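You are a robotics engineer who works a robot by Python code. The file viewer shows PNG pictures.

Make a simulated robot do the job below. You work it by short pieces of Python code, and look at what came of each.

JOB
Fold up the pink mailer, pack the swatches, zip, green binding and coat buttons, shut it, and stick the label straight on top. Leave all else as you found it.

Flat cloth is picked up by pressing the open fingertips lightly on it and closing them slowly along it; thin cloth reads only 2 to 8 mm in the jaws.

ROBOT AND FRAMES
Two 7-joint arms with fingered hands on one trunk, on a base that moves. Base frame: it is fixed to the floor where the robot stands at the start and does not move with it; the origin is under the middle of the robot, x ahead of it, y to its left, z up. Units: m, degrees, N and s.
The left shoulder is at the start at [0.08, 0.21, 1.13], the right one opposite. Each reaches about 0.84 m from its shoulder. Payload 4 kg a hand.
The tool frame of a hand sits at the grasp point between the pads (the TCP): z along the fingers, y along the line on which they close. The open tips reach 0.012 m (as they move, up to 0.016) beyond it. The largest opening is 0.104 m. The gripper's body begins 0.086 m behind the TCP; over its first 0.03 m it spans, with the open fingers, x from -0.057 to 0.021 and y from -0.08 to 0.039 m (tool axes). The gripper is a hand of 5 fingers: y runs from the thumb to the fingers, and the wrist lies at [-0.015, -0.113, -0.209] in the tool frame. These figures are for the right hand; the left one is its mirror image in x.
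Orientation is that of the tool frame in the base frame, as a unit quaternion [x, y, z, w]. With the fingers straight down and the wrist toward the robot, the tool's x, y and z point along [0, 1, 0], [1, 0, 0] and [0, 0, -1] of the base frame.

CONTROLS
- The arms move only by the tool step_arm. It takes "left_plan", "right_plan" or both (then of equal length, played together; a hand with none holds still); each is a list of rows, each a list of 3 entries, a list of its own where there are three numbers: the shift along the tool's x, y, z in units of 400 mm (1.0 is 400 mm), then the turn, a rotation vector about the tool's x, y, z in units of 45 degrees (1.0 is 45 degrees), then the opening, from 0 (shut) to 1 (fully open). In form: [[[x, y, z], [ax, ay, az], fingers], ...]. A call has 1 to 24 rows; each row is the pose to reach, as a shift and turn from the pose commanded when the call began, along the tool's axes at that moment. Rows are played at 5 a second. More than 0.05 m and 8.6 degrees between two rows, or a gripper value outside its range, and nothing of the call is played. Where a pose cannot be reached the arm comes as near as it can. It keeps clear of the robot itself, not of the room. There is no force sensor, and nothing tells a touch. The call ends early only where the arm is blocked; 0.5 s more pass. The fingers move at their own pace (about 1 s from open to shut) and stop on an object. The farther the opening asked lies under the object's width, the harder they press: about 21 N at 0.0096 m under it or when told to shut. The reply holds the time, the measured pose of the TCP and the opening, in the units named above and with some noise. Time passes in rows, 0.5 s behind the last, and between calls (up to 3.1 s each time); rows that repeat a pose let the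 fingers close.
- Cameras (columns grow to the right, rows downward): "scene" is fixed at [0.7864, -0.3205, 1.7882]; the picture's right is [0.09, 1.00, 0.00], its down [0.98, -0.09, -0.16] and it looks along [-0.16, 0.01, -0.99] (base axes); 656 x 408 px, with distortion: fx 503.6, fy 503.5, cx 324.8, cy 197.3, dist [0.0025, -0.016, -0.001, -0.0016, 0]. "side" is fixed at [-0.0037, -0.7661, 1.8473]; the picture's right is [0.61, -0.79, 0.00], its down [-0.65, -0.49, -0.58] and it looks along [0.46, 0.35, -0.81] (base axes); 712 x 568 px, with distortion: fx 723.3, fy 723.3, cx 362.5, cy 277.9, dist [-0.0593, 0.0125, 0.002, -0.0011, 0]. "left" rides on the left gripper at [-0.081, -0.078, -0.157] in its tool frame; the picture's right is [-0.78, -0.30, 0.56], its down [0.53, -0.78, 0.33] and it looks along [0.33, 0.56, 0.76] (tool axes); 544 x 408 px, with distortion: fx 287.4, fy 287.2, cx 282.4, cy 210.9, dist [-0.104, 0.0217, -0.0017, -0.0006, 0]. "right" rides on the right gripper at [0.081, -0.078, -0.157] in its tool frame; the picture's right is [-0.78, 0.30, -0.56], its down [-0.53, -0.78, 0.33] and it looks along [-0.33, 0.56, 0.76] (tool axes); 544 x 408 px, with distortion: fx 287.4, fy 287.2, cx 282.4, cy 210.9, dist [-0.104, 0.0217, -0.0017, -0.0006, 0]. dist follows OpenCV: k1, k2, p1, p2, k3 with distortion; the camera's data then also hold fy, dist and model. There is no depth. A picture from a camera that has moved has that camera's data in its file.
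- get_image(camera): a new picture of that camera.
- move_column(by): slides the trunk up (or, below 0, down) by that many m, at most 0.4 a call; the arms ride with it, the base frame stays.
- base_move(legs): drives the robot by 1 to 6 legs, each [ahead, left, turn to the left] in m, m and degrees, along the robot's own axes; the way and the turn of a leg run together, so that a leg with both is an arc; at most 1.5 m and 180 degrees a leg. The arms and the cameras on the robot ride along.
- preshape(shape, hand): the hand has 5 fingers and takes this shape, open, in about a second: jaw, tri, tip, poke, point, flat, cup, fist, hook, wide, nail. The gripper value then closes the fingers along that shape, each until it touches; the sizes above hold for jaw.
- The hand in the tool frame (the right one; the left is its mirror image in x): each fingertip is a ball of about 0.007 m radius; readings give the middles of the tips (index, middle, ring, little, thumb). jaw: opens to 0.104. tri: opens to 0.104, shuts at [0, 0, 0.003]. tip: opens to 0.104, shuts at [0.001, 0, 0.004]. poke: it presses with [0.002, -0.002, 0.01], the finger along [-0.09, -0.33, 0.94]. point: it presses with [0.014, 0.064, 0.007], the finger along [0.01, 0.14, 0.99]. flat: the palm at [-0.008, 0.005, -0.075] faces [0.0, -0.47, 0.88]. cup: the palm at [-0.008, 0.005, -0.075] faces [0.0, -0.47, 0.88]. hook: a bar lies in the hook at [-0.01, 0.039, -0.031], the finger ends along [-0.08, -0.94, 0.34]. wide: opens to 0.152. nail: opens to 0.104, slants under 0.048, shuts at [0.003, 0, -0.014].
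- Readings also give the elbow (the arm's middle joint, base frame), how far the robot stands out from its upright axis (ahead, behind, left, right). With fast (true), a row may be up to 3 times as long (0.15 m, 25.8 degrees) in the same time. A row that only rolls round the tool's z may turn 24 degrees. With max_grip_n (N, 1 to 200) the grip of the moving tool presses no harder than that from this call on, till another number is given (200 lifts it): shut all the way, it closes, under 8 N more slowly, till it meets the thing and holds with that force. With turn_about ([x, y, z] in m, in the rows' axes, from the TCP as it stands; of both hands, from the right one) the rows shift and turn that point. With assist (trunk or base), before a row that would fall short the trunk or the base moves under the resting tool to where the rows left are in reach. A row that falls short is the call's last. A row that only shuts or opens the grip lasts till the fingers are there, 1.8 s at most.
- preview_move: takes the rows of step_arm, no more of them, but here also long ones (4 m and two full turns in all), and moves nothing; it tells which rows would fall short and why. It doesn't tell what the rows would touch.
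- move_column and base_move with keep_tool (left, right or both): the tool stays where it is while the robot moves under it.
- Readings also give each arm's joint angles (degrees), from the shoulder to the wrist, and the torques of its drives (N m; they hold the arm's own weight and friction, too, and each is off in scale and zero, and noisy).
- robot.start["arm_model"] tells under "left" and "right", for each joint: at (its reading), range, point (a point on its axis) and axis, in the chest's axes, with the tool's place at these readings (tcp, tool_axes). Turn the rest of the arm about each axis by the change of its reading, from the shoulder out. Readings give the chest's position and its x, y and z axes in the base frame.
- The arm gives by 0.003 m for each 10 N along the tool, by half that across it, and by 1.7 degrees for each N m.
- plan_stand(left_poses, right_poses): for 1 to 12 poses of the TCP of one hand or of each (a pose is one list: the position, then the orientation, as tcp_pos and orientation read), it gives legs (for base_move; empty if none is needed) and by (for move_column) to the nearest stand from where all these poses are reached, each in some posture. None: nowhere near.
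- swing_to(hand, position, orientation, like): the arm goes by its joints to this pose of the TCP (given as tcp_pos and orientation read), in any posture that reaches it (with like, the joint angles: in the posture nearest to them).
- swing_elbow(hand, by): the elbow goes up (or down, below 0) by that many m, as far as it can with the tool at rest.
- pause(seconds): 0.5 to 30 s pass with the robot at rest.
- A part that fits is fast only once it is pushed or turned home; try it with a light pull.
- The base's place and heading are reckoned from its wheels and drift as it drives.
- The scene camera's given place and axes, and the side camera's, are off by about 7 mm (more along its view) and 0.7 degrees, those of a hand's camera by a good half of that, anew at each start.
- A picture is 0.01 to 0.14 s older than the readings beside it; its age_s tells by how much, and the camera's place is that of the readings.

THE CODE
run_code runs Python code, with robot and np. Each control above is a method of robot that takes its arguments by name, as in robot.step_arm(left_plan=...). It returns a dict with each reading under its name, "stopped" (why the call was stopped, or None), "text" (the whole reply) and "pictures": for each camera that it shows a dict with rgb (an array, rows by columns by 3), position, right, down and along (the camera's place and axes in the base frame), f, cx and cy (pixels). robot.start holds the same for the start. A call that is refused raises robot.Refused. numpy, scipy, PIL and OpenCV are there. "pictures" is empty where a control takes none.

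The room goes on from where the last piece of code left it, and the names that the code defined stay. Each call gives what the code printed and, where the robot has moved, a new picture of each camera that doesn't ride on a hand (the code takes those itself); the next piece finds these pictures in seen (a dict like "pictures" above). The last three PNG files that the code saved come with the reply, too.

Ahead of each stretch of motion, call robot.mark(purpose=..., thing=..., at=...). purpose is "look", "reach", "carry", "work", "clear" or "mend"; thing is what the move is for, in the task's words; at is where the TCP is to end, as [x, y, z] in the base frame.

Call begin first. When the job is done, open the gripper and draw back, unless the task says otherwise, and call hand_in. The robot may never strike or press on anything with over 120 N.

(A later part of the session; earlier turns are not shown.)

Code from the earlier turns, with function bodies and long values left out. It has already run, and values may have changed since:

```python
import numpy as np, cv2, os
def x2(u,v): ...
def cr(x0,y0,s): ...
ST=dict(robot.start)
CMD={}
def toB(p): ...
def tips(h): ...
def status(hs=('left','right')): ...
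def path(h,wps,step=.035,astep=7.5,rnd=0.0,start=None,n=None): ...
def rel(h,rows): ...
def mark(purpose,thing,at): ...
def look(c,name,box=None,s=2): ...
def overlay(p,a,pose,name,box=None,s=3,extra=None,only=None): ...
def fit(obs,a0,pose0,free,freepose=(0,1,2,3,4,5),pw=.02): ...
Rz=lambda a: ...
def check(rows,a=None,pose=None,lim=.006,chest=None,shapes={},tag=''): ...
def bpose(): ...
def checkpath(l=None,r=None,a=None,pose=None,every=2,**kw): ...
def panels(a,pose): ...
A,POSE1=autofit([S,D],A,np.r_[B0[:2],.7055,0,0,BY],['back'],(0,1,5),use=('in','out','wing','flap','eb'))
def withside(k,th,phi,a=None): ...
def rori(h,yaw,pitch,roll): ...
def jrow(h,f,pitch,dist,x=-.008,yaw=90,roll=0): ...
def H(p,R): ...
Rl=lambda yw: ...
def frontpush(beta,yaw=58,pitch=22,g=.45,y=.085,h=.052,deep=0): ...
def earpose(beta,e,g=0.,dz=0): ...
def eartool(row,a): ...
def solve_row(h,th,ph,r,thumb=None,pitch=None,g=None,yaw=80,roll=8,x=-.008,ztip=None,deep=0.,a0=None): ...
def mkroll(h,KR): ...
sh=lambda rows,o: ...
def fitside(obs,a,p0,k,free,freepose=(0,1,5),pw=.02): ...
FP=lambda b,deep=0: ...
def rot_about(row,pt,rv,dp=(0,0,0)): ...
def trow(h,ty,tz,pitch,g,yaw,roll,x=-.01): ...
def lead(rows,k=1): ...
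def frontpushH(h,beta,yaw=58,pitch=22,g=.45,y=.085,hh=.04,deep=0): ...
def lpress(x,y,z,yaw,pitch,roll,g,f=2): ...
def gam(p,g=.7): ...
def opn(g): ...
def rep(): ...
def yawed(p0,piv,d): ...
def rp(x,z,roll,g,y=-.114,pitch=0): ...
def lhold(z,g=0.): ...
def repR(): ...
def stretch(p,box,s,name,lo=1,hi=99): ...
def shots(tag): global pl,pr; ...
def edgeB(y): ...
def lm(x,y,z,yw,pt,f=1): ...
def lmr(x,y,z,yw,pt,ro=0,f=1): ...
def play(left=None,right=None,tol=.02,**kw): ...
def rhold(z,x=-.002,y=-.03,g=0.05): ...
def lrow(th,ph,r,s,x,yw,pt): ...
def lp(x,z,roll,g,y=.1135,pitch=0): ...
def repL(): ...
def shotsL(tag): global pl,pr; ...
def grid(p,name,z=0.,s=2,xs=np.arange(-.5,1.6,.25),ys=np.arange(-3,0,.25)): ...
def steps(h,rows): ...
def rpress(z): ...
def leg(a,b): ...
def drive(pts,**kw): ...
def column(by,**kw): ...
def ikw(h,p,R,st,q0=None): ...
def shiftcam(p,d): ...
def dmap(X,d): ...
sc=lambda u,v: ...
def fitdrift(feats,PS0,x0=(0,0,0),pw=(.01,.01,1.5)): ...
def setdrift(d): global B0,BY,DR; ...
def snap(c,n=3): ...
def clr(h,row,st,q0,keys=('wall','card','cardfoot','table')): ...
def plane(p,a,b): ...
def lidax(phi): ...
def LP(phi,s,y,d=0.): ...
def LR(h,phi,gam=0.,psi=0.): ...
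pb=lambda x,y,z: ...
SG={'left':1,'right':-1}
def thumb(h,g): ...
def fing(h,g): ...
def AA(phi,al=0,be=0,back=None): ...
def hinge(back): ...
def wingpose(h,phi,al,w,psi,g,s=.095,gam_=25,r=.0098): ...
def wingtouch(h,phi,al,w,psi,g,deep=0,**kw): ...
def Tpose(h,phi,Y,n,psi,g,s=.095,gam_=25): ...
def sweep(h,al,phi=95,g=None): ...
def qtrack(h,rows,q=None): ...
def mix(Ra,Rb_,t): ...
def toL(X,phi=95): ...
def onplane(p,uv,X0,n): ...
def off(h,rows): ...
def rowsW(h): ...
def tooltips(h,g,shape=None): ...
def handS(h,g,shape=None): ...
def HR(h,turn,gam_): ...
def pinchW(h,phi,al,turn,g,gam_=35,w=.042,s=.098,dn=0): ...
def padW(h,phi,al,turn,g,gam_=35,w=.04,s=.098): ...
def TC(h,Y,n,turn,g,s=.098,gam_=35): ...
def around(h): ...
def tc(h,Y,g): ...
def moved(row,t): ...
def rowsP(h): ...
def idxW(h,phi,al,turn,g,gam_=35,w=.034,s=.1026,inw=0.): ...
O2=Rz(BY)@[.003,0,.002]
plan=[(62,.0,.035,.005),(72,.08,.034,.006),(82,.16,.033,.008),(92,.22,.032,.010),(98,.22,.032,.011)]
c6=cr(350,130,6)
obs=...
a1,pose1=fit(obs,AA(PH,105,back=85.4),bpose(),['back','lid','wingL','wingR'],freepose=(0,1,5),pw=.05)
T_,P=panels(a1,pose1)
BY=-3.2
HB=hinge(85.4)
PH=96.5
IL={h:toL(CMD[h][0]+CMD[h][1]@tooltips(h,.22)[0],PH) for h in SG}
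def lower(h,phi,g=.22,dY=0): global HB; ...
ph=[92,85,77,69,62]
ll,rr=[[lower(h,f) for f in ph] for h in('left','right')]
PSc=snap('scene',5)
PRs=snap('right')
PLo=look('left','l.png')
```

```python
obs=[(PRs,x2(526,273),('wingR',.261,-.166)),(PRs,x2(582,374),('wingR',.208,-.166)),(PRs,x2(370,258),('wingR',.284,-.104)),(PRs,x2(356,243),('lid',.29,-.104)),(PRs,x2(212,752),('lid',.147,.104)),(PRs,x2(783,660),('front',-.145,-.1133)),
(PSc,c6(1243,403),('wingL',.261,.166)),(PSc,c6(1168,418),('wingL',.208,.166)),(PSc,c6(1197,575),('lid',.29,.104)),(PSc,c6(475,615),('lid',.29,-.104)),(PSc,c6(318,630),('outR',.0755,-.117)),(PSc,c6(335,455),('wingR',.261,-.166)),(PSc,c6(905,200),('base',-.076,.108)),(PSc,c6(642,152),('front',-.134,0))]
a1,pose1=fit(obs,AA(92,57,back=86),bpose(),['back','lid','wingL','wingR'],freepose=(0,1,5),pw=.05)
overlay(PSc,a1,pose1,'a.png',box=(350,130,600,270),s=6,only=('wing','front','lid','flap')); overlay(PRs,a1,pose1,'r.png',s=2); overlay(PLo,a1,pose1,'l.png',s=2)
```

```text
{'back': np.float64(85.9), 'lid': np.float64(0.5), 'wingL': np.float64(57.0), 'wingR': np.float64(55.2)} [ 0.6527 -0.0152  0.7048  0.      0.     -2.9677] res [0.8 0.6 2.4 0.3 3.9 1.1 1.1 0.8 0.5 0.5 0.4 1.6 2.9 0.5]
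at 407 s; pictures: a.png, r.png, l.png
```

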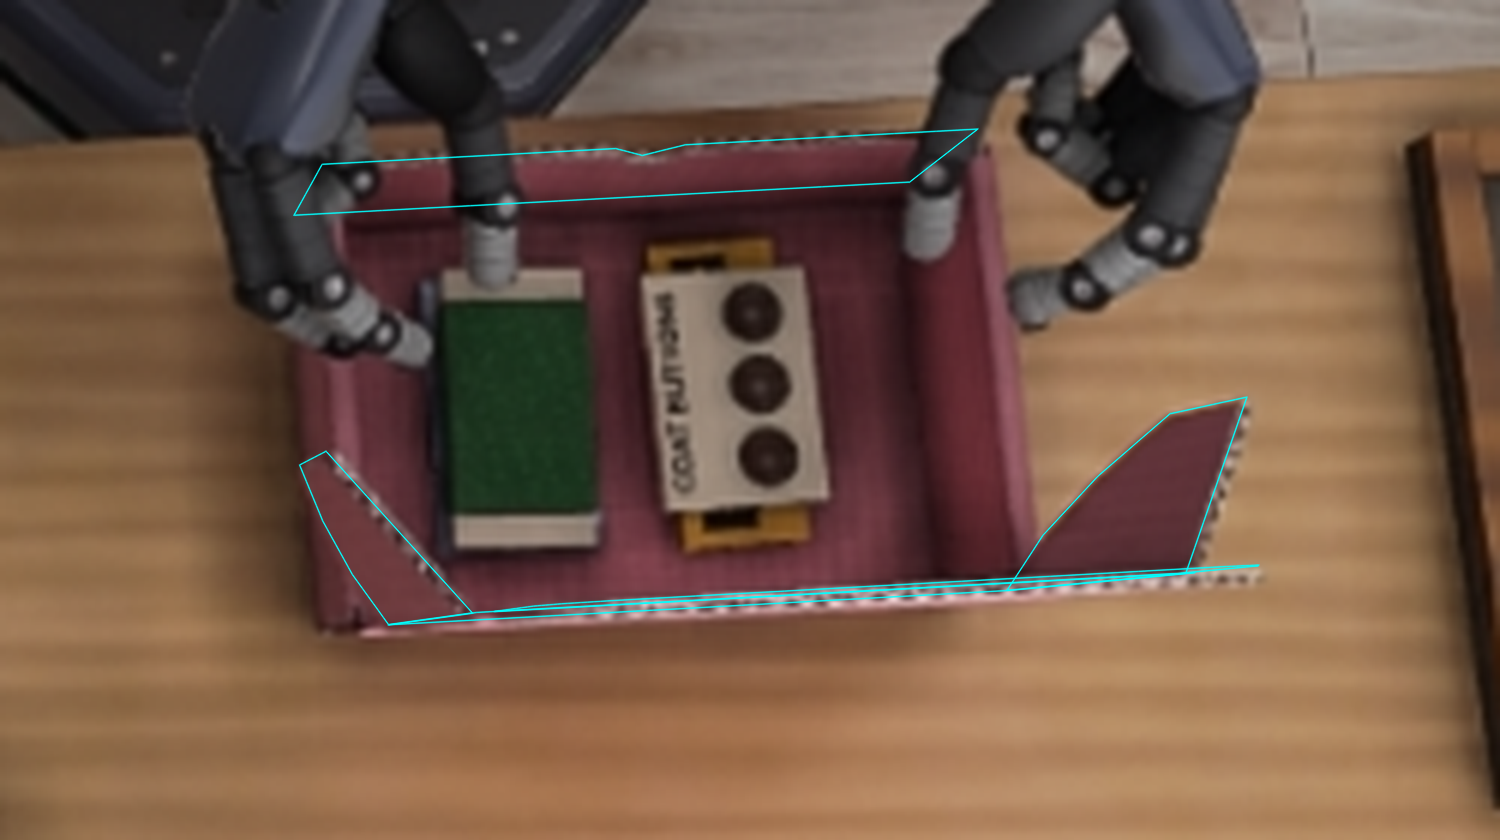

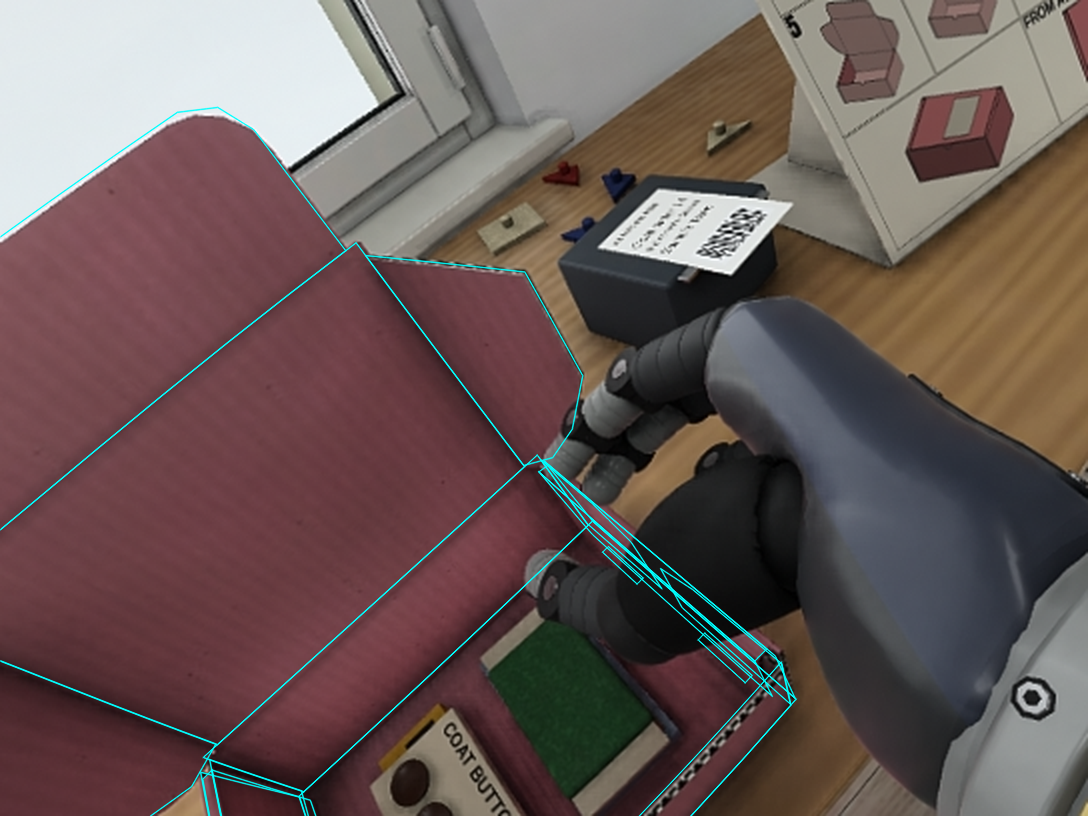

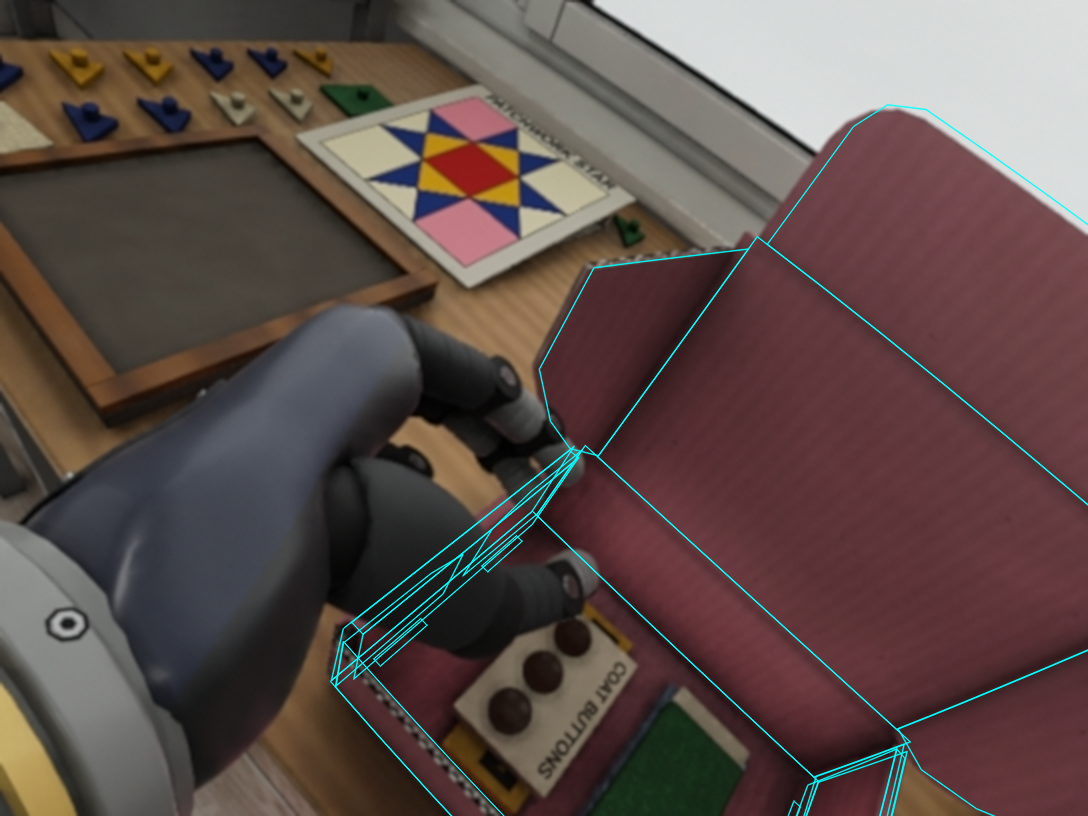

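```python
B0=np.array([.6527,-.0152,.7048]); BY=-3.0; A['back']=85.9; HB=hinge(85.9); PH=93.6
OF={'left':np.array([.0015,.002,.001]),'right':np.array([.001,.001,.002])}
def pw(h,phi,al,turn,g,gam_=35,w=.039,s=.102,inw=0.):
    global HB
    HB=hinge(np.interp(phi,[60,90],[89,85.9])); r=pinchW(h,phi,al,turn,g,gam_,w,s); return [r[0]+OF[h]-SG[h]*inw*lidax(phi)[1],r[1],r[2]]
def app(h): return path(h,[pw(h,PH,56,60,.42,w=.092,s=.10),pw(h,PH,56,61,.4,w=.06,s=.103),pw(h,PH,56,62,.35)],rnd=.6,step=.02)
ll,rr=app('left'),app('right'); print(len(ll),len(rr)); checkpath(ll,rr,AA(PH,56),bpose(),lim=.008,every=1)
fold=[(66,62,.002),(76,63,.004),(86,64,.005),(96,64,.006)]
low=[(90,35),(84,34),(76,33),(68,32),(60,31),(52,30),(44,30),(37,30),(31,30)]
seqs={h:[pw(h,PH,a,t,0,inw=i) for a,t,i in fold]+[pw(h,f,96,64,0,g_,inw=.006) for f,g_ in low] for h in SG}
for i in(3,8,11,12): check({h:seqs[h][i] for h in SG},AA(PH if i<4 else low[i-4][0],100,back=85.9 if i<4 else 89),bpose(),lim=.01,tag=i)
for h,r in(('left',ll),('right',rr)):
    print(qtrack(h,r+seqs[h])[len(r)-1::4]); print(robot.preview_move(**{h+'_plan':rel(h,r+seqs[h])})['text'][:200])
```

```text
8 7
0 hands wrist-wrist 105
1 hands wrist-wrist 130
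2 hands wrist-wrist 155
3 hands wrist-wrist 179
4 hands wrist-wrist 183
5 hands wrist-wrist 163
6 hands wrist-wrist 136
7 hands wrist-wrist 123
3 l/wingL:indexTip-8,thumb-3,middleTip-2,thumbTip-2 | r/wingR:indexTip-7,middleTip-5,thumb+0,index+1 | hands wrist-wrist 44
8 l/wingL:indexTip-8,middleTip-2,thumb-2,thumbTip-1 | r/wingR:indexTip-6,middleTip-5,index-0,thumb+1 | hands wrist-wrist 51
11 l/wingL:indexTip-8,middleTip-2,thumbTip-1,thumb-1 | r/wingR:indexTip-6,middleTip-5,index-0,thumbTip+2 | hands wrist-wrist 52
12 l/wingL:indexTip-8,middleTip-1,thumbTip-1,thumb-0 | l/outL:middle+9,middleTip+10 | l/ribL:middleTip+4,middle+8 | l/inL:middleTip+5 | r/wingR:indexTip-6,middleTip-5,index-0,thumbTip+2 | r/outR:middle+10 | r/ribR:middleTip+5,middle+9 | r/inR:middleTip+5 | hands wrist-wrist 52
[[-12, -2, -9, 109, -38, -56, 108], [-16, 0, -13, 108, -45, -63, 117], [-18, -11, -15, 110, -55, -57, 129], [-20, -19, -15, 104, -67, -51, 146]]
every row is in reach
left fingertips at the last pose, as now bent (base frame): [[0.641, 0.097, 0.802], [0.633, 0.101, 0.788], [0.569, 0.108, 0.803], [0.558, 0.112, 0.797], [0.619, 0.067, 0.795]]
[[-54, -2, 29, 109, -41, -60, 113], [-58, 1, 25, 107, -48, -66, 119], [-62, -10, 20, 109, -54, -68, 136], [-64, -17, 14, 103, -62, -67, 154]]
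every row is in reach
right fingertips at the last pose, as now bent (base frame): [[0.63, -0.124, 0.802], [0.622, -0.128, 0.787], [0.558, -0.127, 0.802], [0.547, -0.131, 0.795], [0.61, -0.091, 0.795]
at 407 s; pictures: scene, side
```

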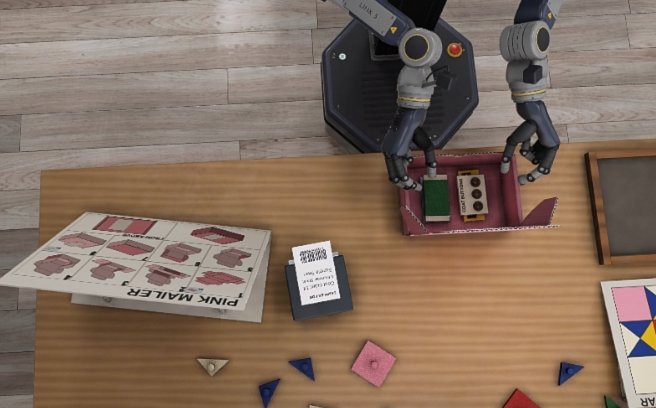

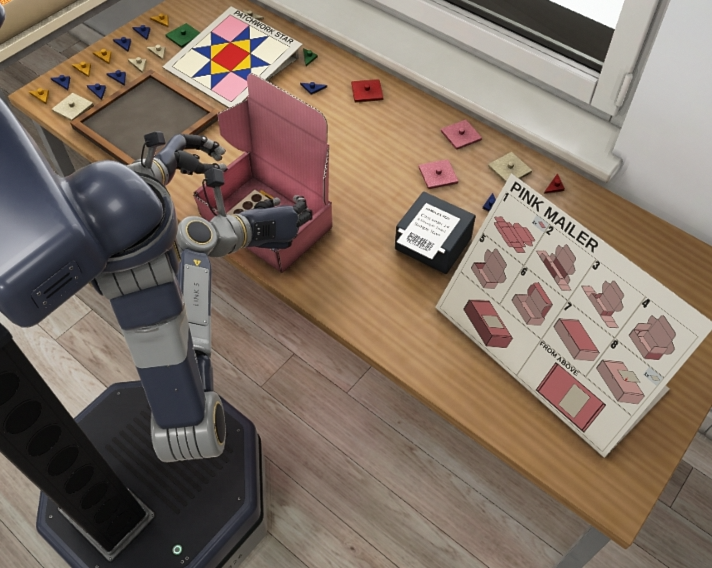

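```python
ll=path('left',ll,n=8,step=.02); rr=path('right',rr,n=8,step=.02)
ll+=[[ll[-1][0],ll[-1][1],0.]]; rr+=[[rr[-1][0],rr[-1][1],0.]]
mark('mend','pink mailer',rr[-1][0])
play(left=ll,right=rr,max_grip_n=12)
print(ST['left_fingertips'],ST['right_fingertips']); PRs=look('right','b.png')
fold=[(66,64,.002),(76,66,.004),(86,68,.005),(96,68,.006)]
ll,rr=[[pw(h,PH,a,t,0,inw=i) for a,t,i in fold] for h in('left','right')]
if max(ST['left_grip_width'],ST['right_grip_width'])<.008:
    mark('work','pink mailer',rr[-1][0]); play(left=ll,right=rr)
status(); print(ST['left_fingertips'],ST['right_fingertips'])
PSc=snap('scene',5); overlay(PSc,AA(PH,96),bpose(),'a.png',box=(350,130,600,270),s=6,only=('wing','front'))
PRs=snap('right'); overlay(PRs,AA(PH,96),bpose(),'r.png',s=2,only=('wing','lid')); PLo=snap('left'); overlay(PLo,AA(PH,96),bpose(),'l.png',s=2,only=('wing','lid'))
```

```text
[[-0.0089, 0.0034, 0.0045], [0.0079, 0.0049, 0.0026], [0.0261, -0.0055, -0.0654], [0.0369, -0.0061, -0.07], [0.0005, -0.0093, 0.003]] [[0.0091, 0.0034, 0.0035], [-0.0106, 0.0044, 0.0045], [-0.0252, -0.0063, -0.0647], [-0.037, -0.0062, -0.0696], [-0.0002, -0.0096, 0.003]]
t 413.1 stopped None chest [0.1861, -0.0003, 1.1795]
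left tcp [0.7049 0.0883 0.8819] B [0.0467 0.1061 0.1771] err mm [-0.6  7.8 -0.7] ang [0.1 0.  1.6] w 0.0
   q [-16.1, 1.8, -16.4, 106.1, -50.0, -69.2, 122.7] tau [-6.28, 7.54, -5.7, 6.15, 0.83, 2.86, -0.22] elbow [0.2654, 0.217, 0.8775]
right tcp [ 0.6939 -0.1221  0.8826] B [ 0.0467 -0.1046  0.1778] err mm [-1.  -9.4 -1. ] ang [-0.4  0.4 -1.4] w 0.0
   q [-56.9, 3.0, 23.4, 105.3, -52.6, -70.8, 123.3] tau [-5.26, 5.71, -7.81, 4.69, 1.0, 2.36, -0.28] elbow [0.2487, -0.2128, 0.8805]
[[-0.0106, 0.0079, 0.0061], [0.0093, 0.0035, 0.0024], [0.0247, -0.0043, -0.0659], [0.0367, -0.0045, -0.0708], [-0.0031, -0.0092, 0.0037]] [[0.0099, 0.0078, 0.0051], [-0.0095, 0.0035, 0.0048], [-0.0247, -0.0043, -0.0659], [-0.0366, -0.0059, -0.0709], [0.002, -0.0097, 0.0033]]
at 413 s; pictures: scene, side, a.png, r.png, l.png
```

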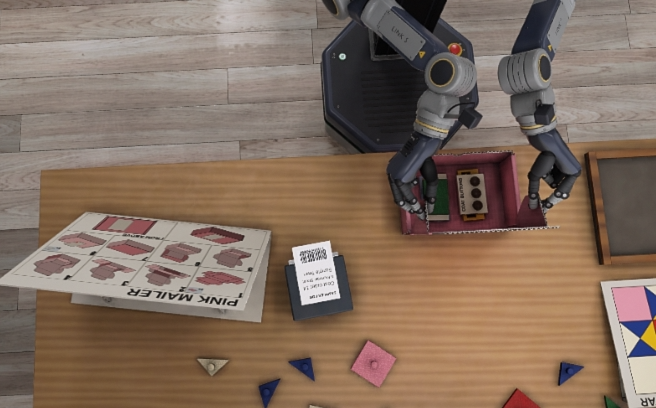

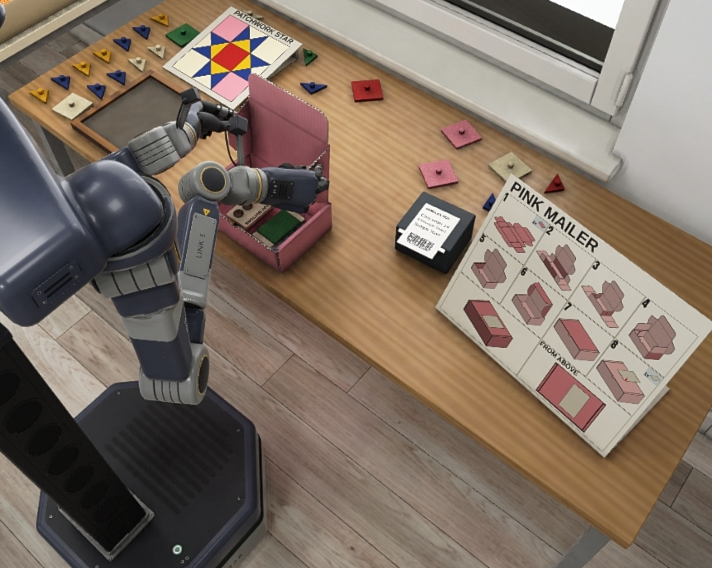

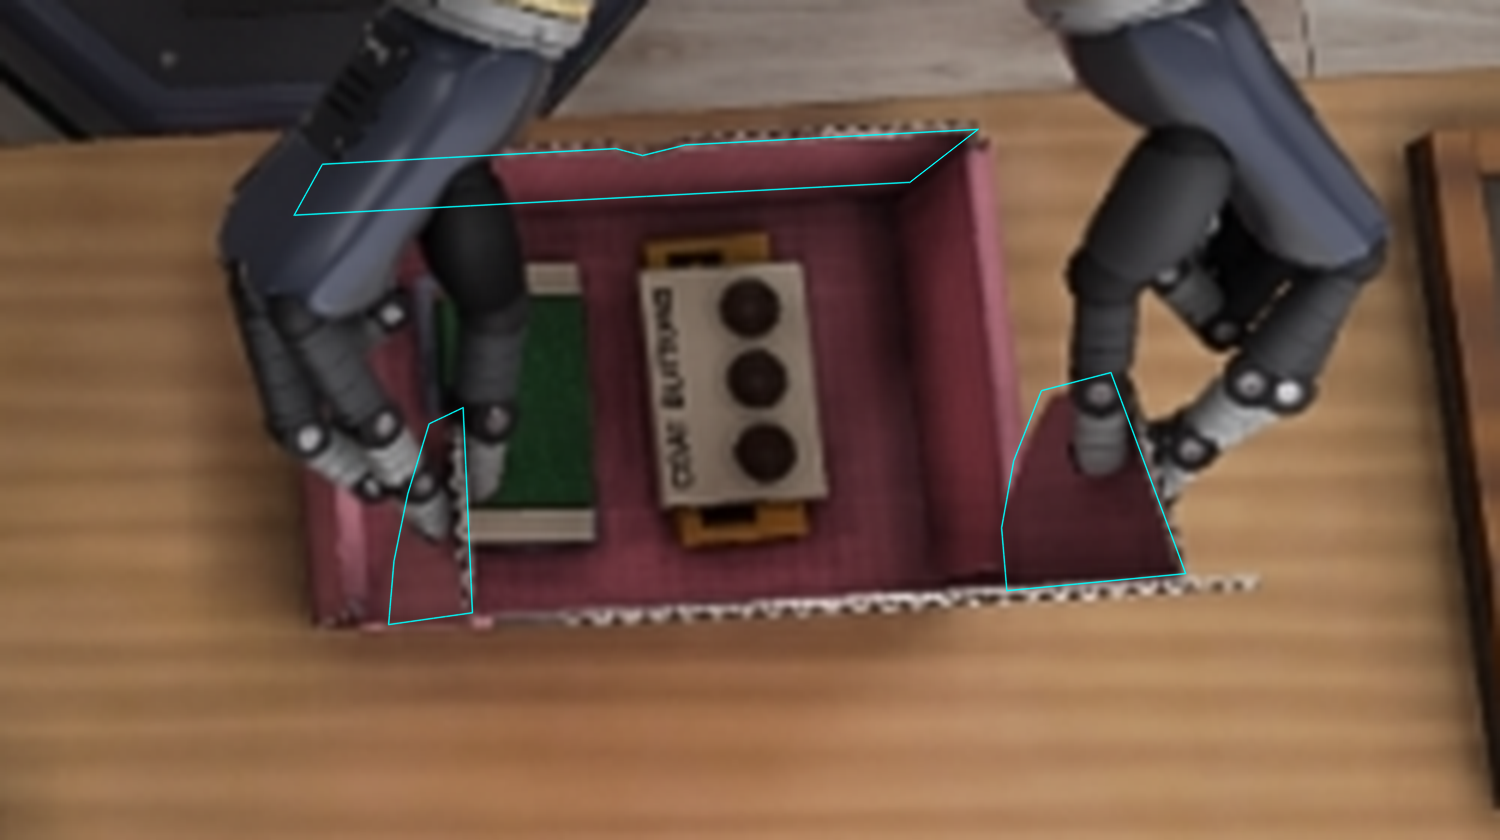

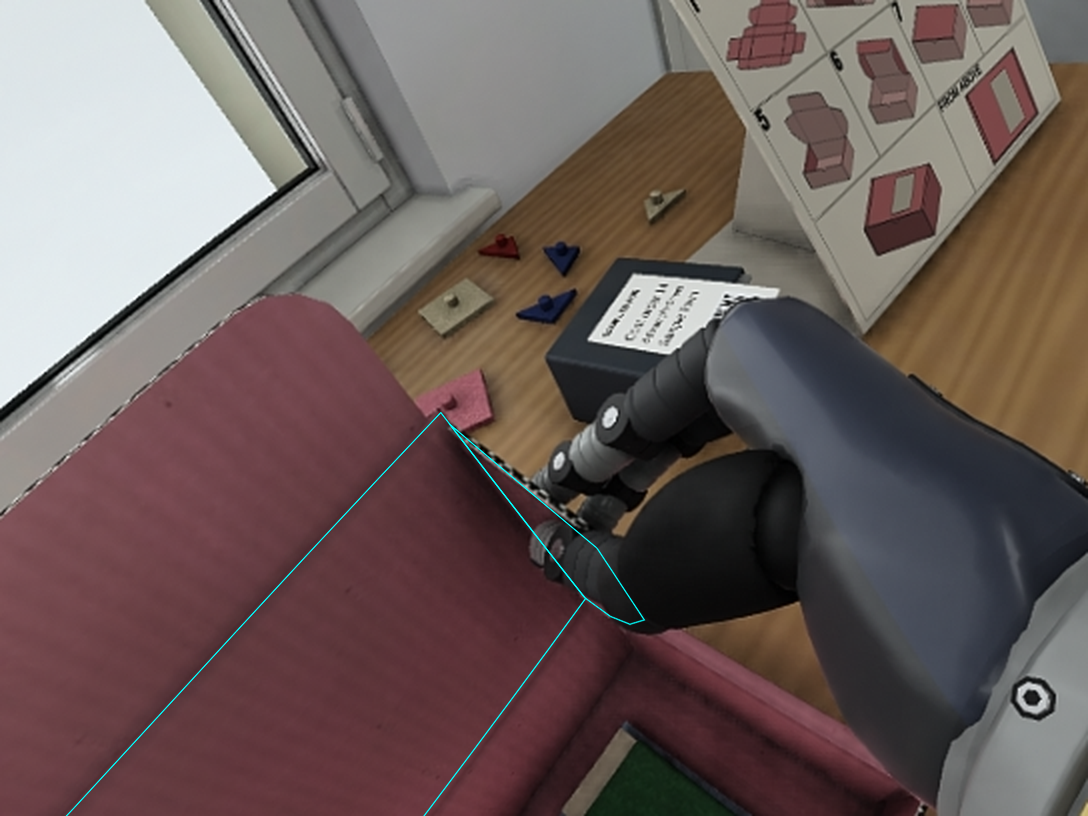

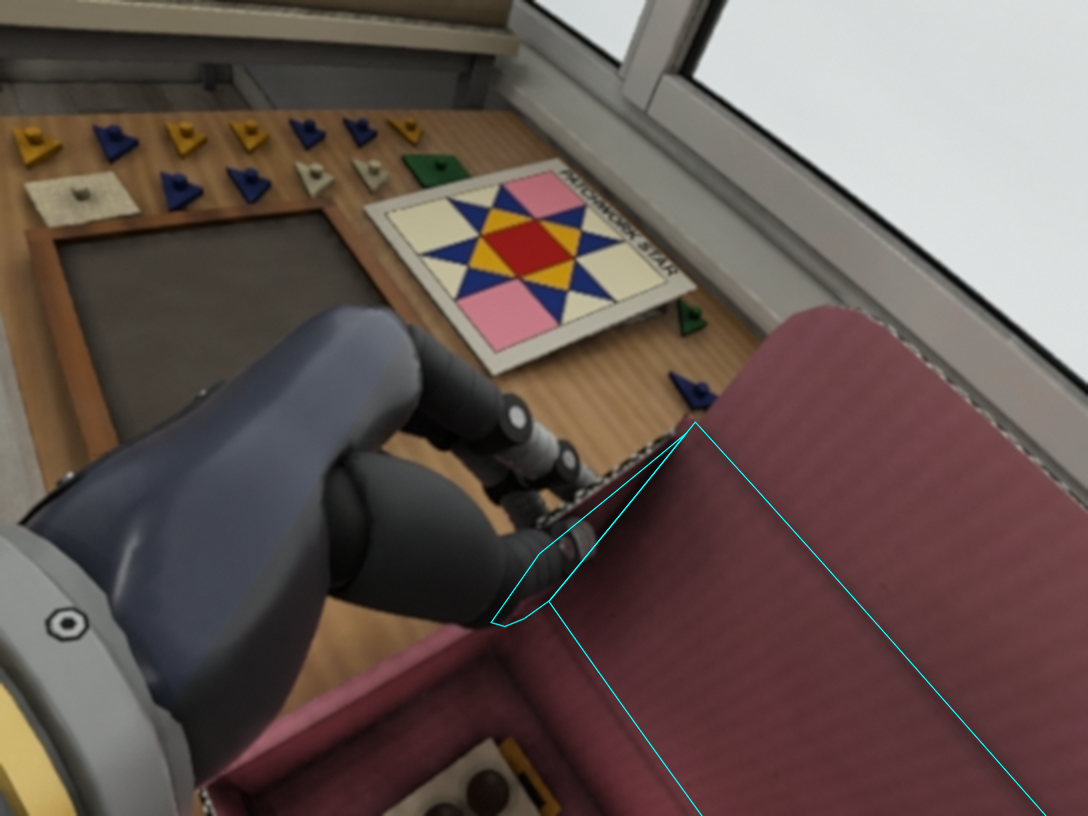

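```python
import inspect
from PIL import Image
Ps=snap('scene'); Pd=snap('side'); Pl=snap('left'); Pr=snap('right')
Image.fromarray(Ps['rgb']).resize((1312,816),Image.LANCZOS).save('s.png')
Image.fromarray(Pd['rgb']).resize((1424,1136),Image.LANCZOS).save('d.png')
Image.fromarray(np.hstack([Pl['rgb'],Pr['rgb']])).resize((1632,612),Image.LANCZOS).save('h.png')
status()
```

```text
t 413.1 stopped None chest [0.1861, -0.0003, 1.1795]
left tcp [0.7049 0.0883 0.8819] B [0.0467 0.1061 0.1771] err mm [-0.6  7.8 -0.7] ang [0.1 0.  1.6] w 0.0
   q [-16.1, 1.8, -16.4, 106.1, -50.0, -69.2, 122.7] tau [-6.28, 7.54, -5.7, 6.15, 0.83, 2.86, -0.22] elbow [0.2654, 0.217, 0.8775]
right tcp [ 0.6939 -0.1221  0.8826] B [ 0.0467 -0.1046  0.1778] err mm [-1.  -9.4 -1. ] ang [-0.4  0.4 -1.4] w 0.0
   q [-56.9, 3.0, 23.4, 105.3, -52.6, -70.8, 123.3] tau [-5.26, 5.71, -7.81, 4.69, 1.0, 2.36, -0.28] elbow [0.2487, -0.2128, 0.8805]
at 413 s; pictures: s.png, d.png, h.png
```

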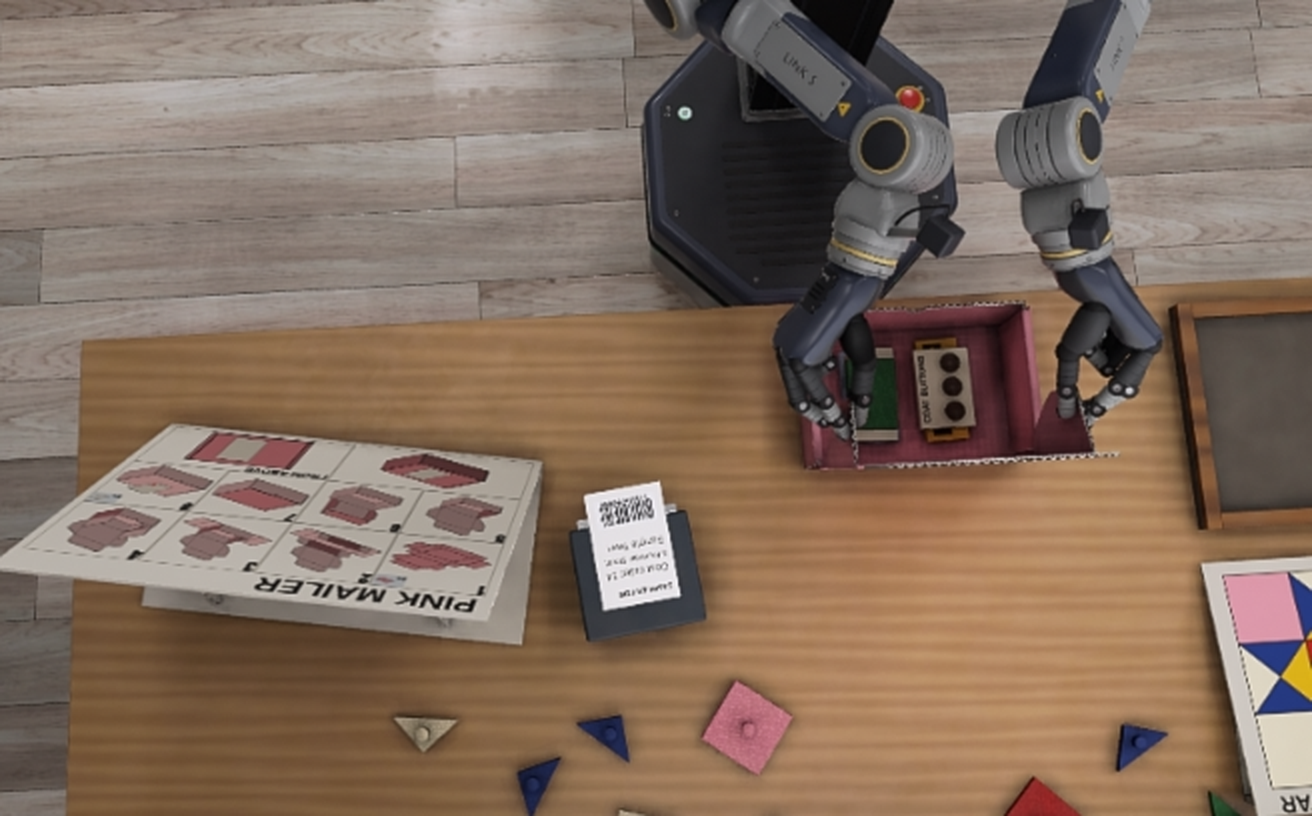

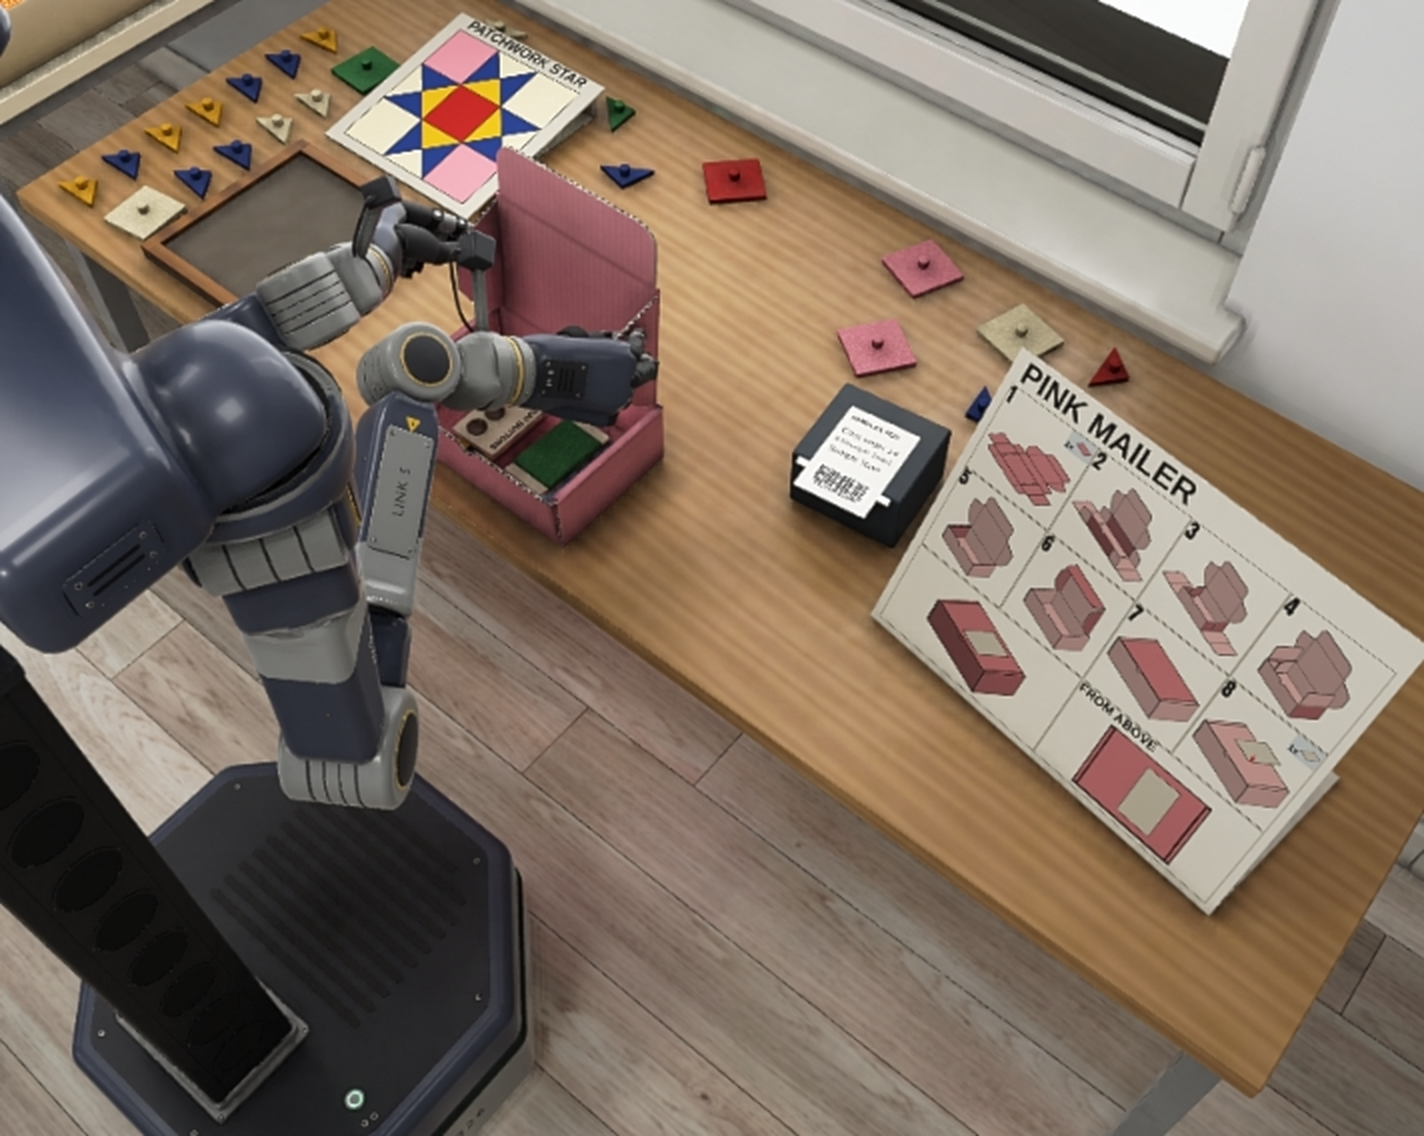

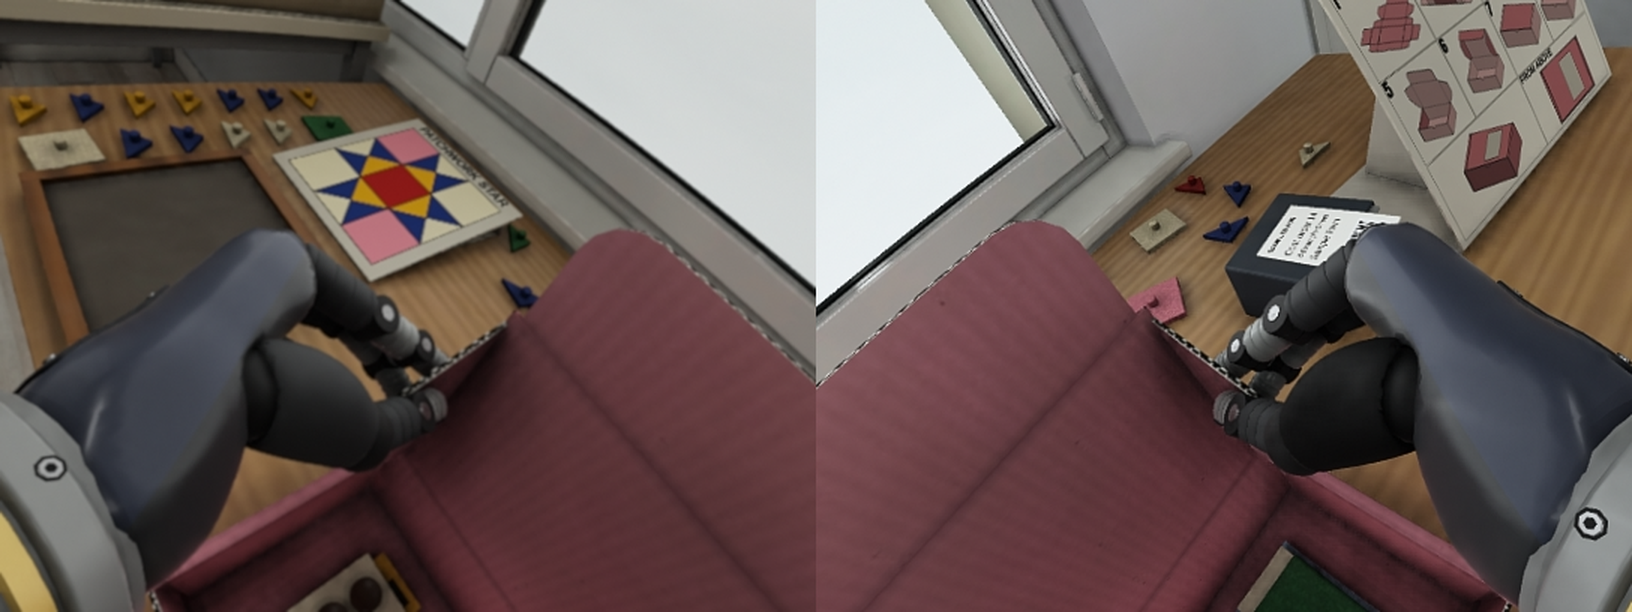

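```python
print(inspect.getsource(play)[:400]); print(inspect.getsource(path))
low=[(90,35),(84,34),(76,33),(68,32),(60,31),(52,30),(44,30),(37,30),(31,30)]
RL={h:[pw(h,f,96,68,0,gm,inw=.006) for f,gm in low] for h in ('left','right')}
for h in RL:
    print(h,steps(h,RL[h]))
    for r,q in zip(RL[h],qtrack(h,RL[h])): print(toB(r[0]).round(4),q)
```

```text
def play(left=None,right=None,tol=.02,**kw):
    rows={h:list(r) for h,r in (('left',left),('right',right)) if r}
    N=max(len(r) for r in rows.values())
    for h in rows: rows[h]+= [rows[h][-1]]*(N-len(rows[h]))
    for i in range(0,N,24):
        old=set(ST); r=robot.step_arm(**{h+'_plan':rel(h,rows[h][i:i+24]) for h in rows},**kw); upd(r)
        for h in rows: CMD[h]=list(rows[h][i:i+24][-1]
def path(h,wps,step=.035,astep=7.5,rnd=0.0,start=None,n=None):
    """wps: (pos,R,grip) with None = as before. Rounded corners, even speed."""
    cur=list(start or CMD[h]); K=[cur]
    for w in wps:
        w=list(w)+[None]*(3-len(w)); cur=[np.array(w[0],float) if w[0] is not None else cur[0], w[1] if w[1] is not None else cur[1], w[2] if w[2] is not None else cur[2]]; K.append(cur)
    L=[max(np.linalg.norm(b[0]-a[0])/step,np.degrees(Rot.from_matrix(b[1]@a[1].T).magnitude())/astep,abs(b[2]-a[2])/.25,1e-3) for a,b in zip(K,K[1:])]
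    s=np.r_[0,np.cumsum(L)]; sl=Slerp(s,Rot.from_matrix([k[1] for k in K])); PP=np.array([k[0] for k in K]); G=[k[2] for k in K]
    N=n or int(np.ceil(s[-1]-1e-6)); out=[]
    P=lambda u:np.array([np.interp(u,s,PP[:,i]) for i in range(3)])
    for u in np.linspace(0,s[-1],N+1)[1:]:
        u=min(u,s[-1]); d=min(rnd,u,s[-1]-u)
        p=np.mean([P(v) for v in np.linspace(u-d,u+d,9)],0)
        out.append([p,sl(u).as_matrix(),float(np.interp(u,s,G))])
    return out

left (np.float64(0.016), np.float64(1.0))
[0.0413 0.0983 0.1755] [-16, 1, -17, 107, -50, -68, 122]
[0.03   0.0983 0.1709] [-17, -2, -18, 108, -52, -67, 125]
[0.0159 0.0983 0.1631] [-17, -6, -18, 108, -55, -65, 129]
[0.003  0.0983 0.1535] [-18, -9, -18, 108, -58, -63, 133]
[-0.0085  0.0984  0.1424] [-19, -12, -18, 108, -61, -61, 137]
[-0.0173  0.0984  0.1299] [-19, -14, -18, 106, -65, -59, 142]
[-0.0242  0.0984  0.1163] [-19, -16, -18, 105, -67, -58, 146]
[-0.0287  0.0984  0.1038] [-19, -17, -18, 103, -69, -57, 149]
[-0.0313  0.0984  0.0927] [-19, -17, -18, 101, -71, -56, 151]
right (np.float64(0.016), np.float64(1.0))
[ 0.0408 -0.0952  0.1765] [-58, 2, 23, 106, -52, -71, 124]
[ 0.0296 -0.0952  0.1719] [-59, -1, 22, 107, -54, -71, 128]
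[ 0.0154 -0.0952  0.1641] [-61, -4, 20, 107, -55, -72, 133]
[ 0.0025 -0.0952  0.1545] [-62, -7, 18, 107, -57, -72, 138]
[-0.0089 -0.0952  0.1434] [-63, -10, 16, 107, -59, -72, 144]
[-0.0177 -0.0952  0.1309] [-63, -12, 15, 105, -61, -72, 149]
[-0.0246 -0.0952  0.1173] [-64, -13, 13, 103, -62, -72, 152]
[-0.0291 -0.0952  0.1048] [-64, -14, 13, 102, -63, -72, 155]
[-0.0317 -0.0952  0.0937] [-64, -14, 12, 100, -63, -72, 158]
at 413 s; pictures: none, as the robot has not moved
```

```python
print(ST.get('t'), {h:CMD[h][0].round(4) for h in CMD})
mark('work','lid of the pink mailer: lower it with the wings held in',RL['right'][3][0])
play(RL['left'][:4],RL['right'][:4])
status()
Ps=snap('scene'); Pd=snap('side'); Pl=snap('left'); Pr=snap('right')
a=AA(68,94,0,back=88)
overlay(Ps,a,bpose(),'s.png',(360,120,600,270),5,only=['lid','flap','wing','rib','front','back'])
overlay(Pd,a,bpose(),'d.png',(170,60,380,290),5,only=['lid','flap','wing','rib','front','back'])
Image.fromarray(np.hstack([Pl['rgb'],Pr['rgb']])).resize((1632,612),Image.LANCZOS).save('h.png')
```

```text
413.1 {'left': array([0.7055, 0.0805, 0.8826]), 'right': array([ 0.6949, -0.1127,  0.8836])}
t 414.4 stopped None chest [0.1841, 0.0005, 1.18]
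left tcp [0.6584 0.089  0.8617] B [0.0002 0.1044 0.1569] err mm [-2.4  6.1  3.4] ang [ 0.1 -0.8  1.2] w 0.0
   q [-17.7, -9.9, -17.8, 109.0, -59.5, -63.3, 134.1] tau [-3.88, 1.35, -4.33, 3.22, 1.15, 1.94, -0.66] elbow [0.2075, 0.2343, 0.8871]
right tcp [ 0.6482 -0.1184  0.862 ] B [ 0.0009 -0.1033  0.1572] err mm [-2.1 -8.   2.7] ang [-0.2 -0.5 -1.2] w 0.0
   q [-61.0, -7.8, 17.6, 107.7, -57.7, -72.7, 139.1] tau [-3.59, 2.86, -5.56, 4.25, 0.97, 1.81, -0.75] elbow [0.2191, -0.262, 0.8849]
at 415 s; pictures: scene, side, s.png, d.png, h.png
```

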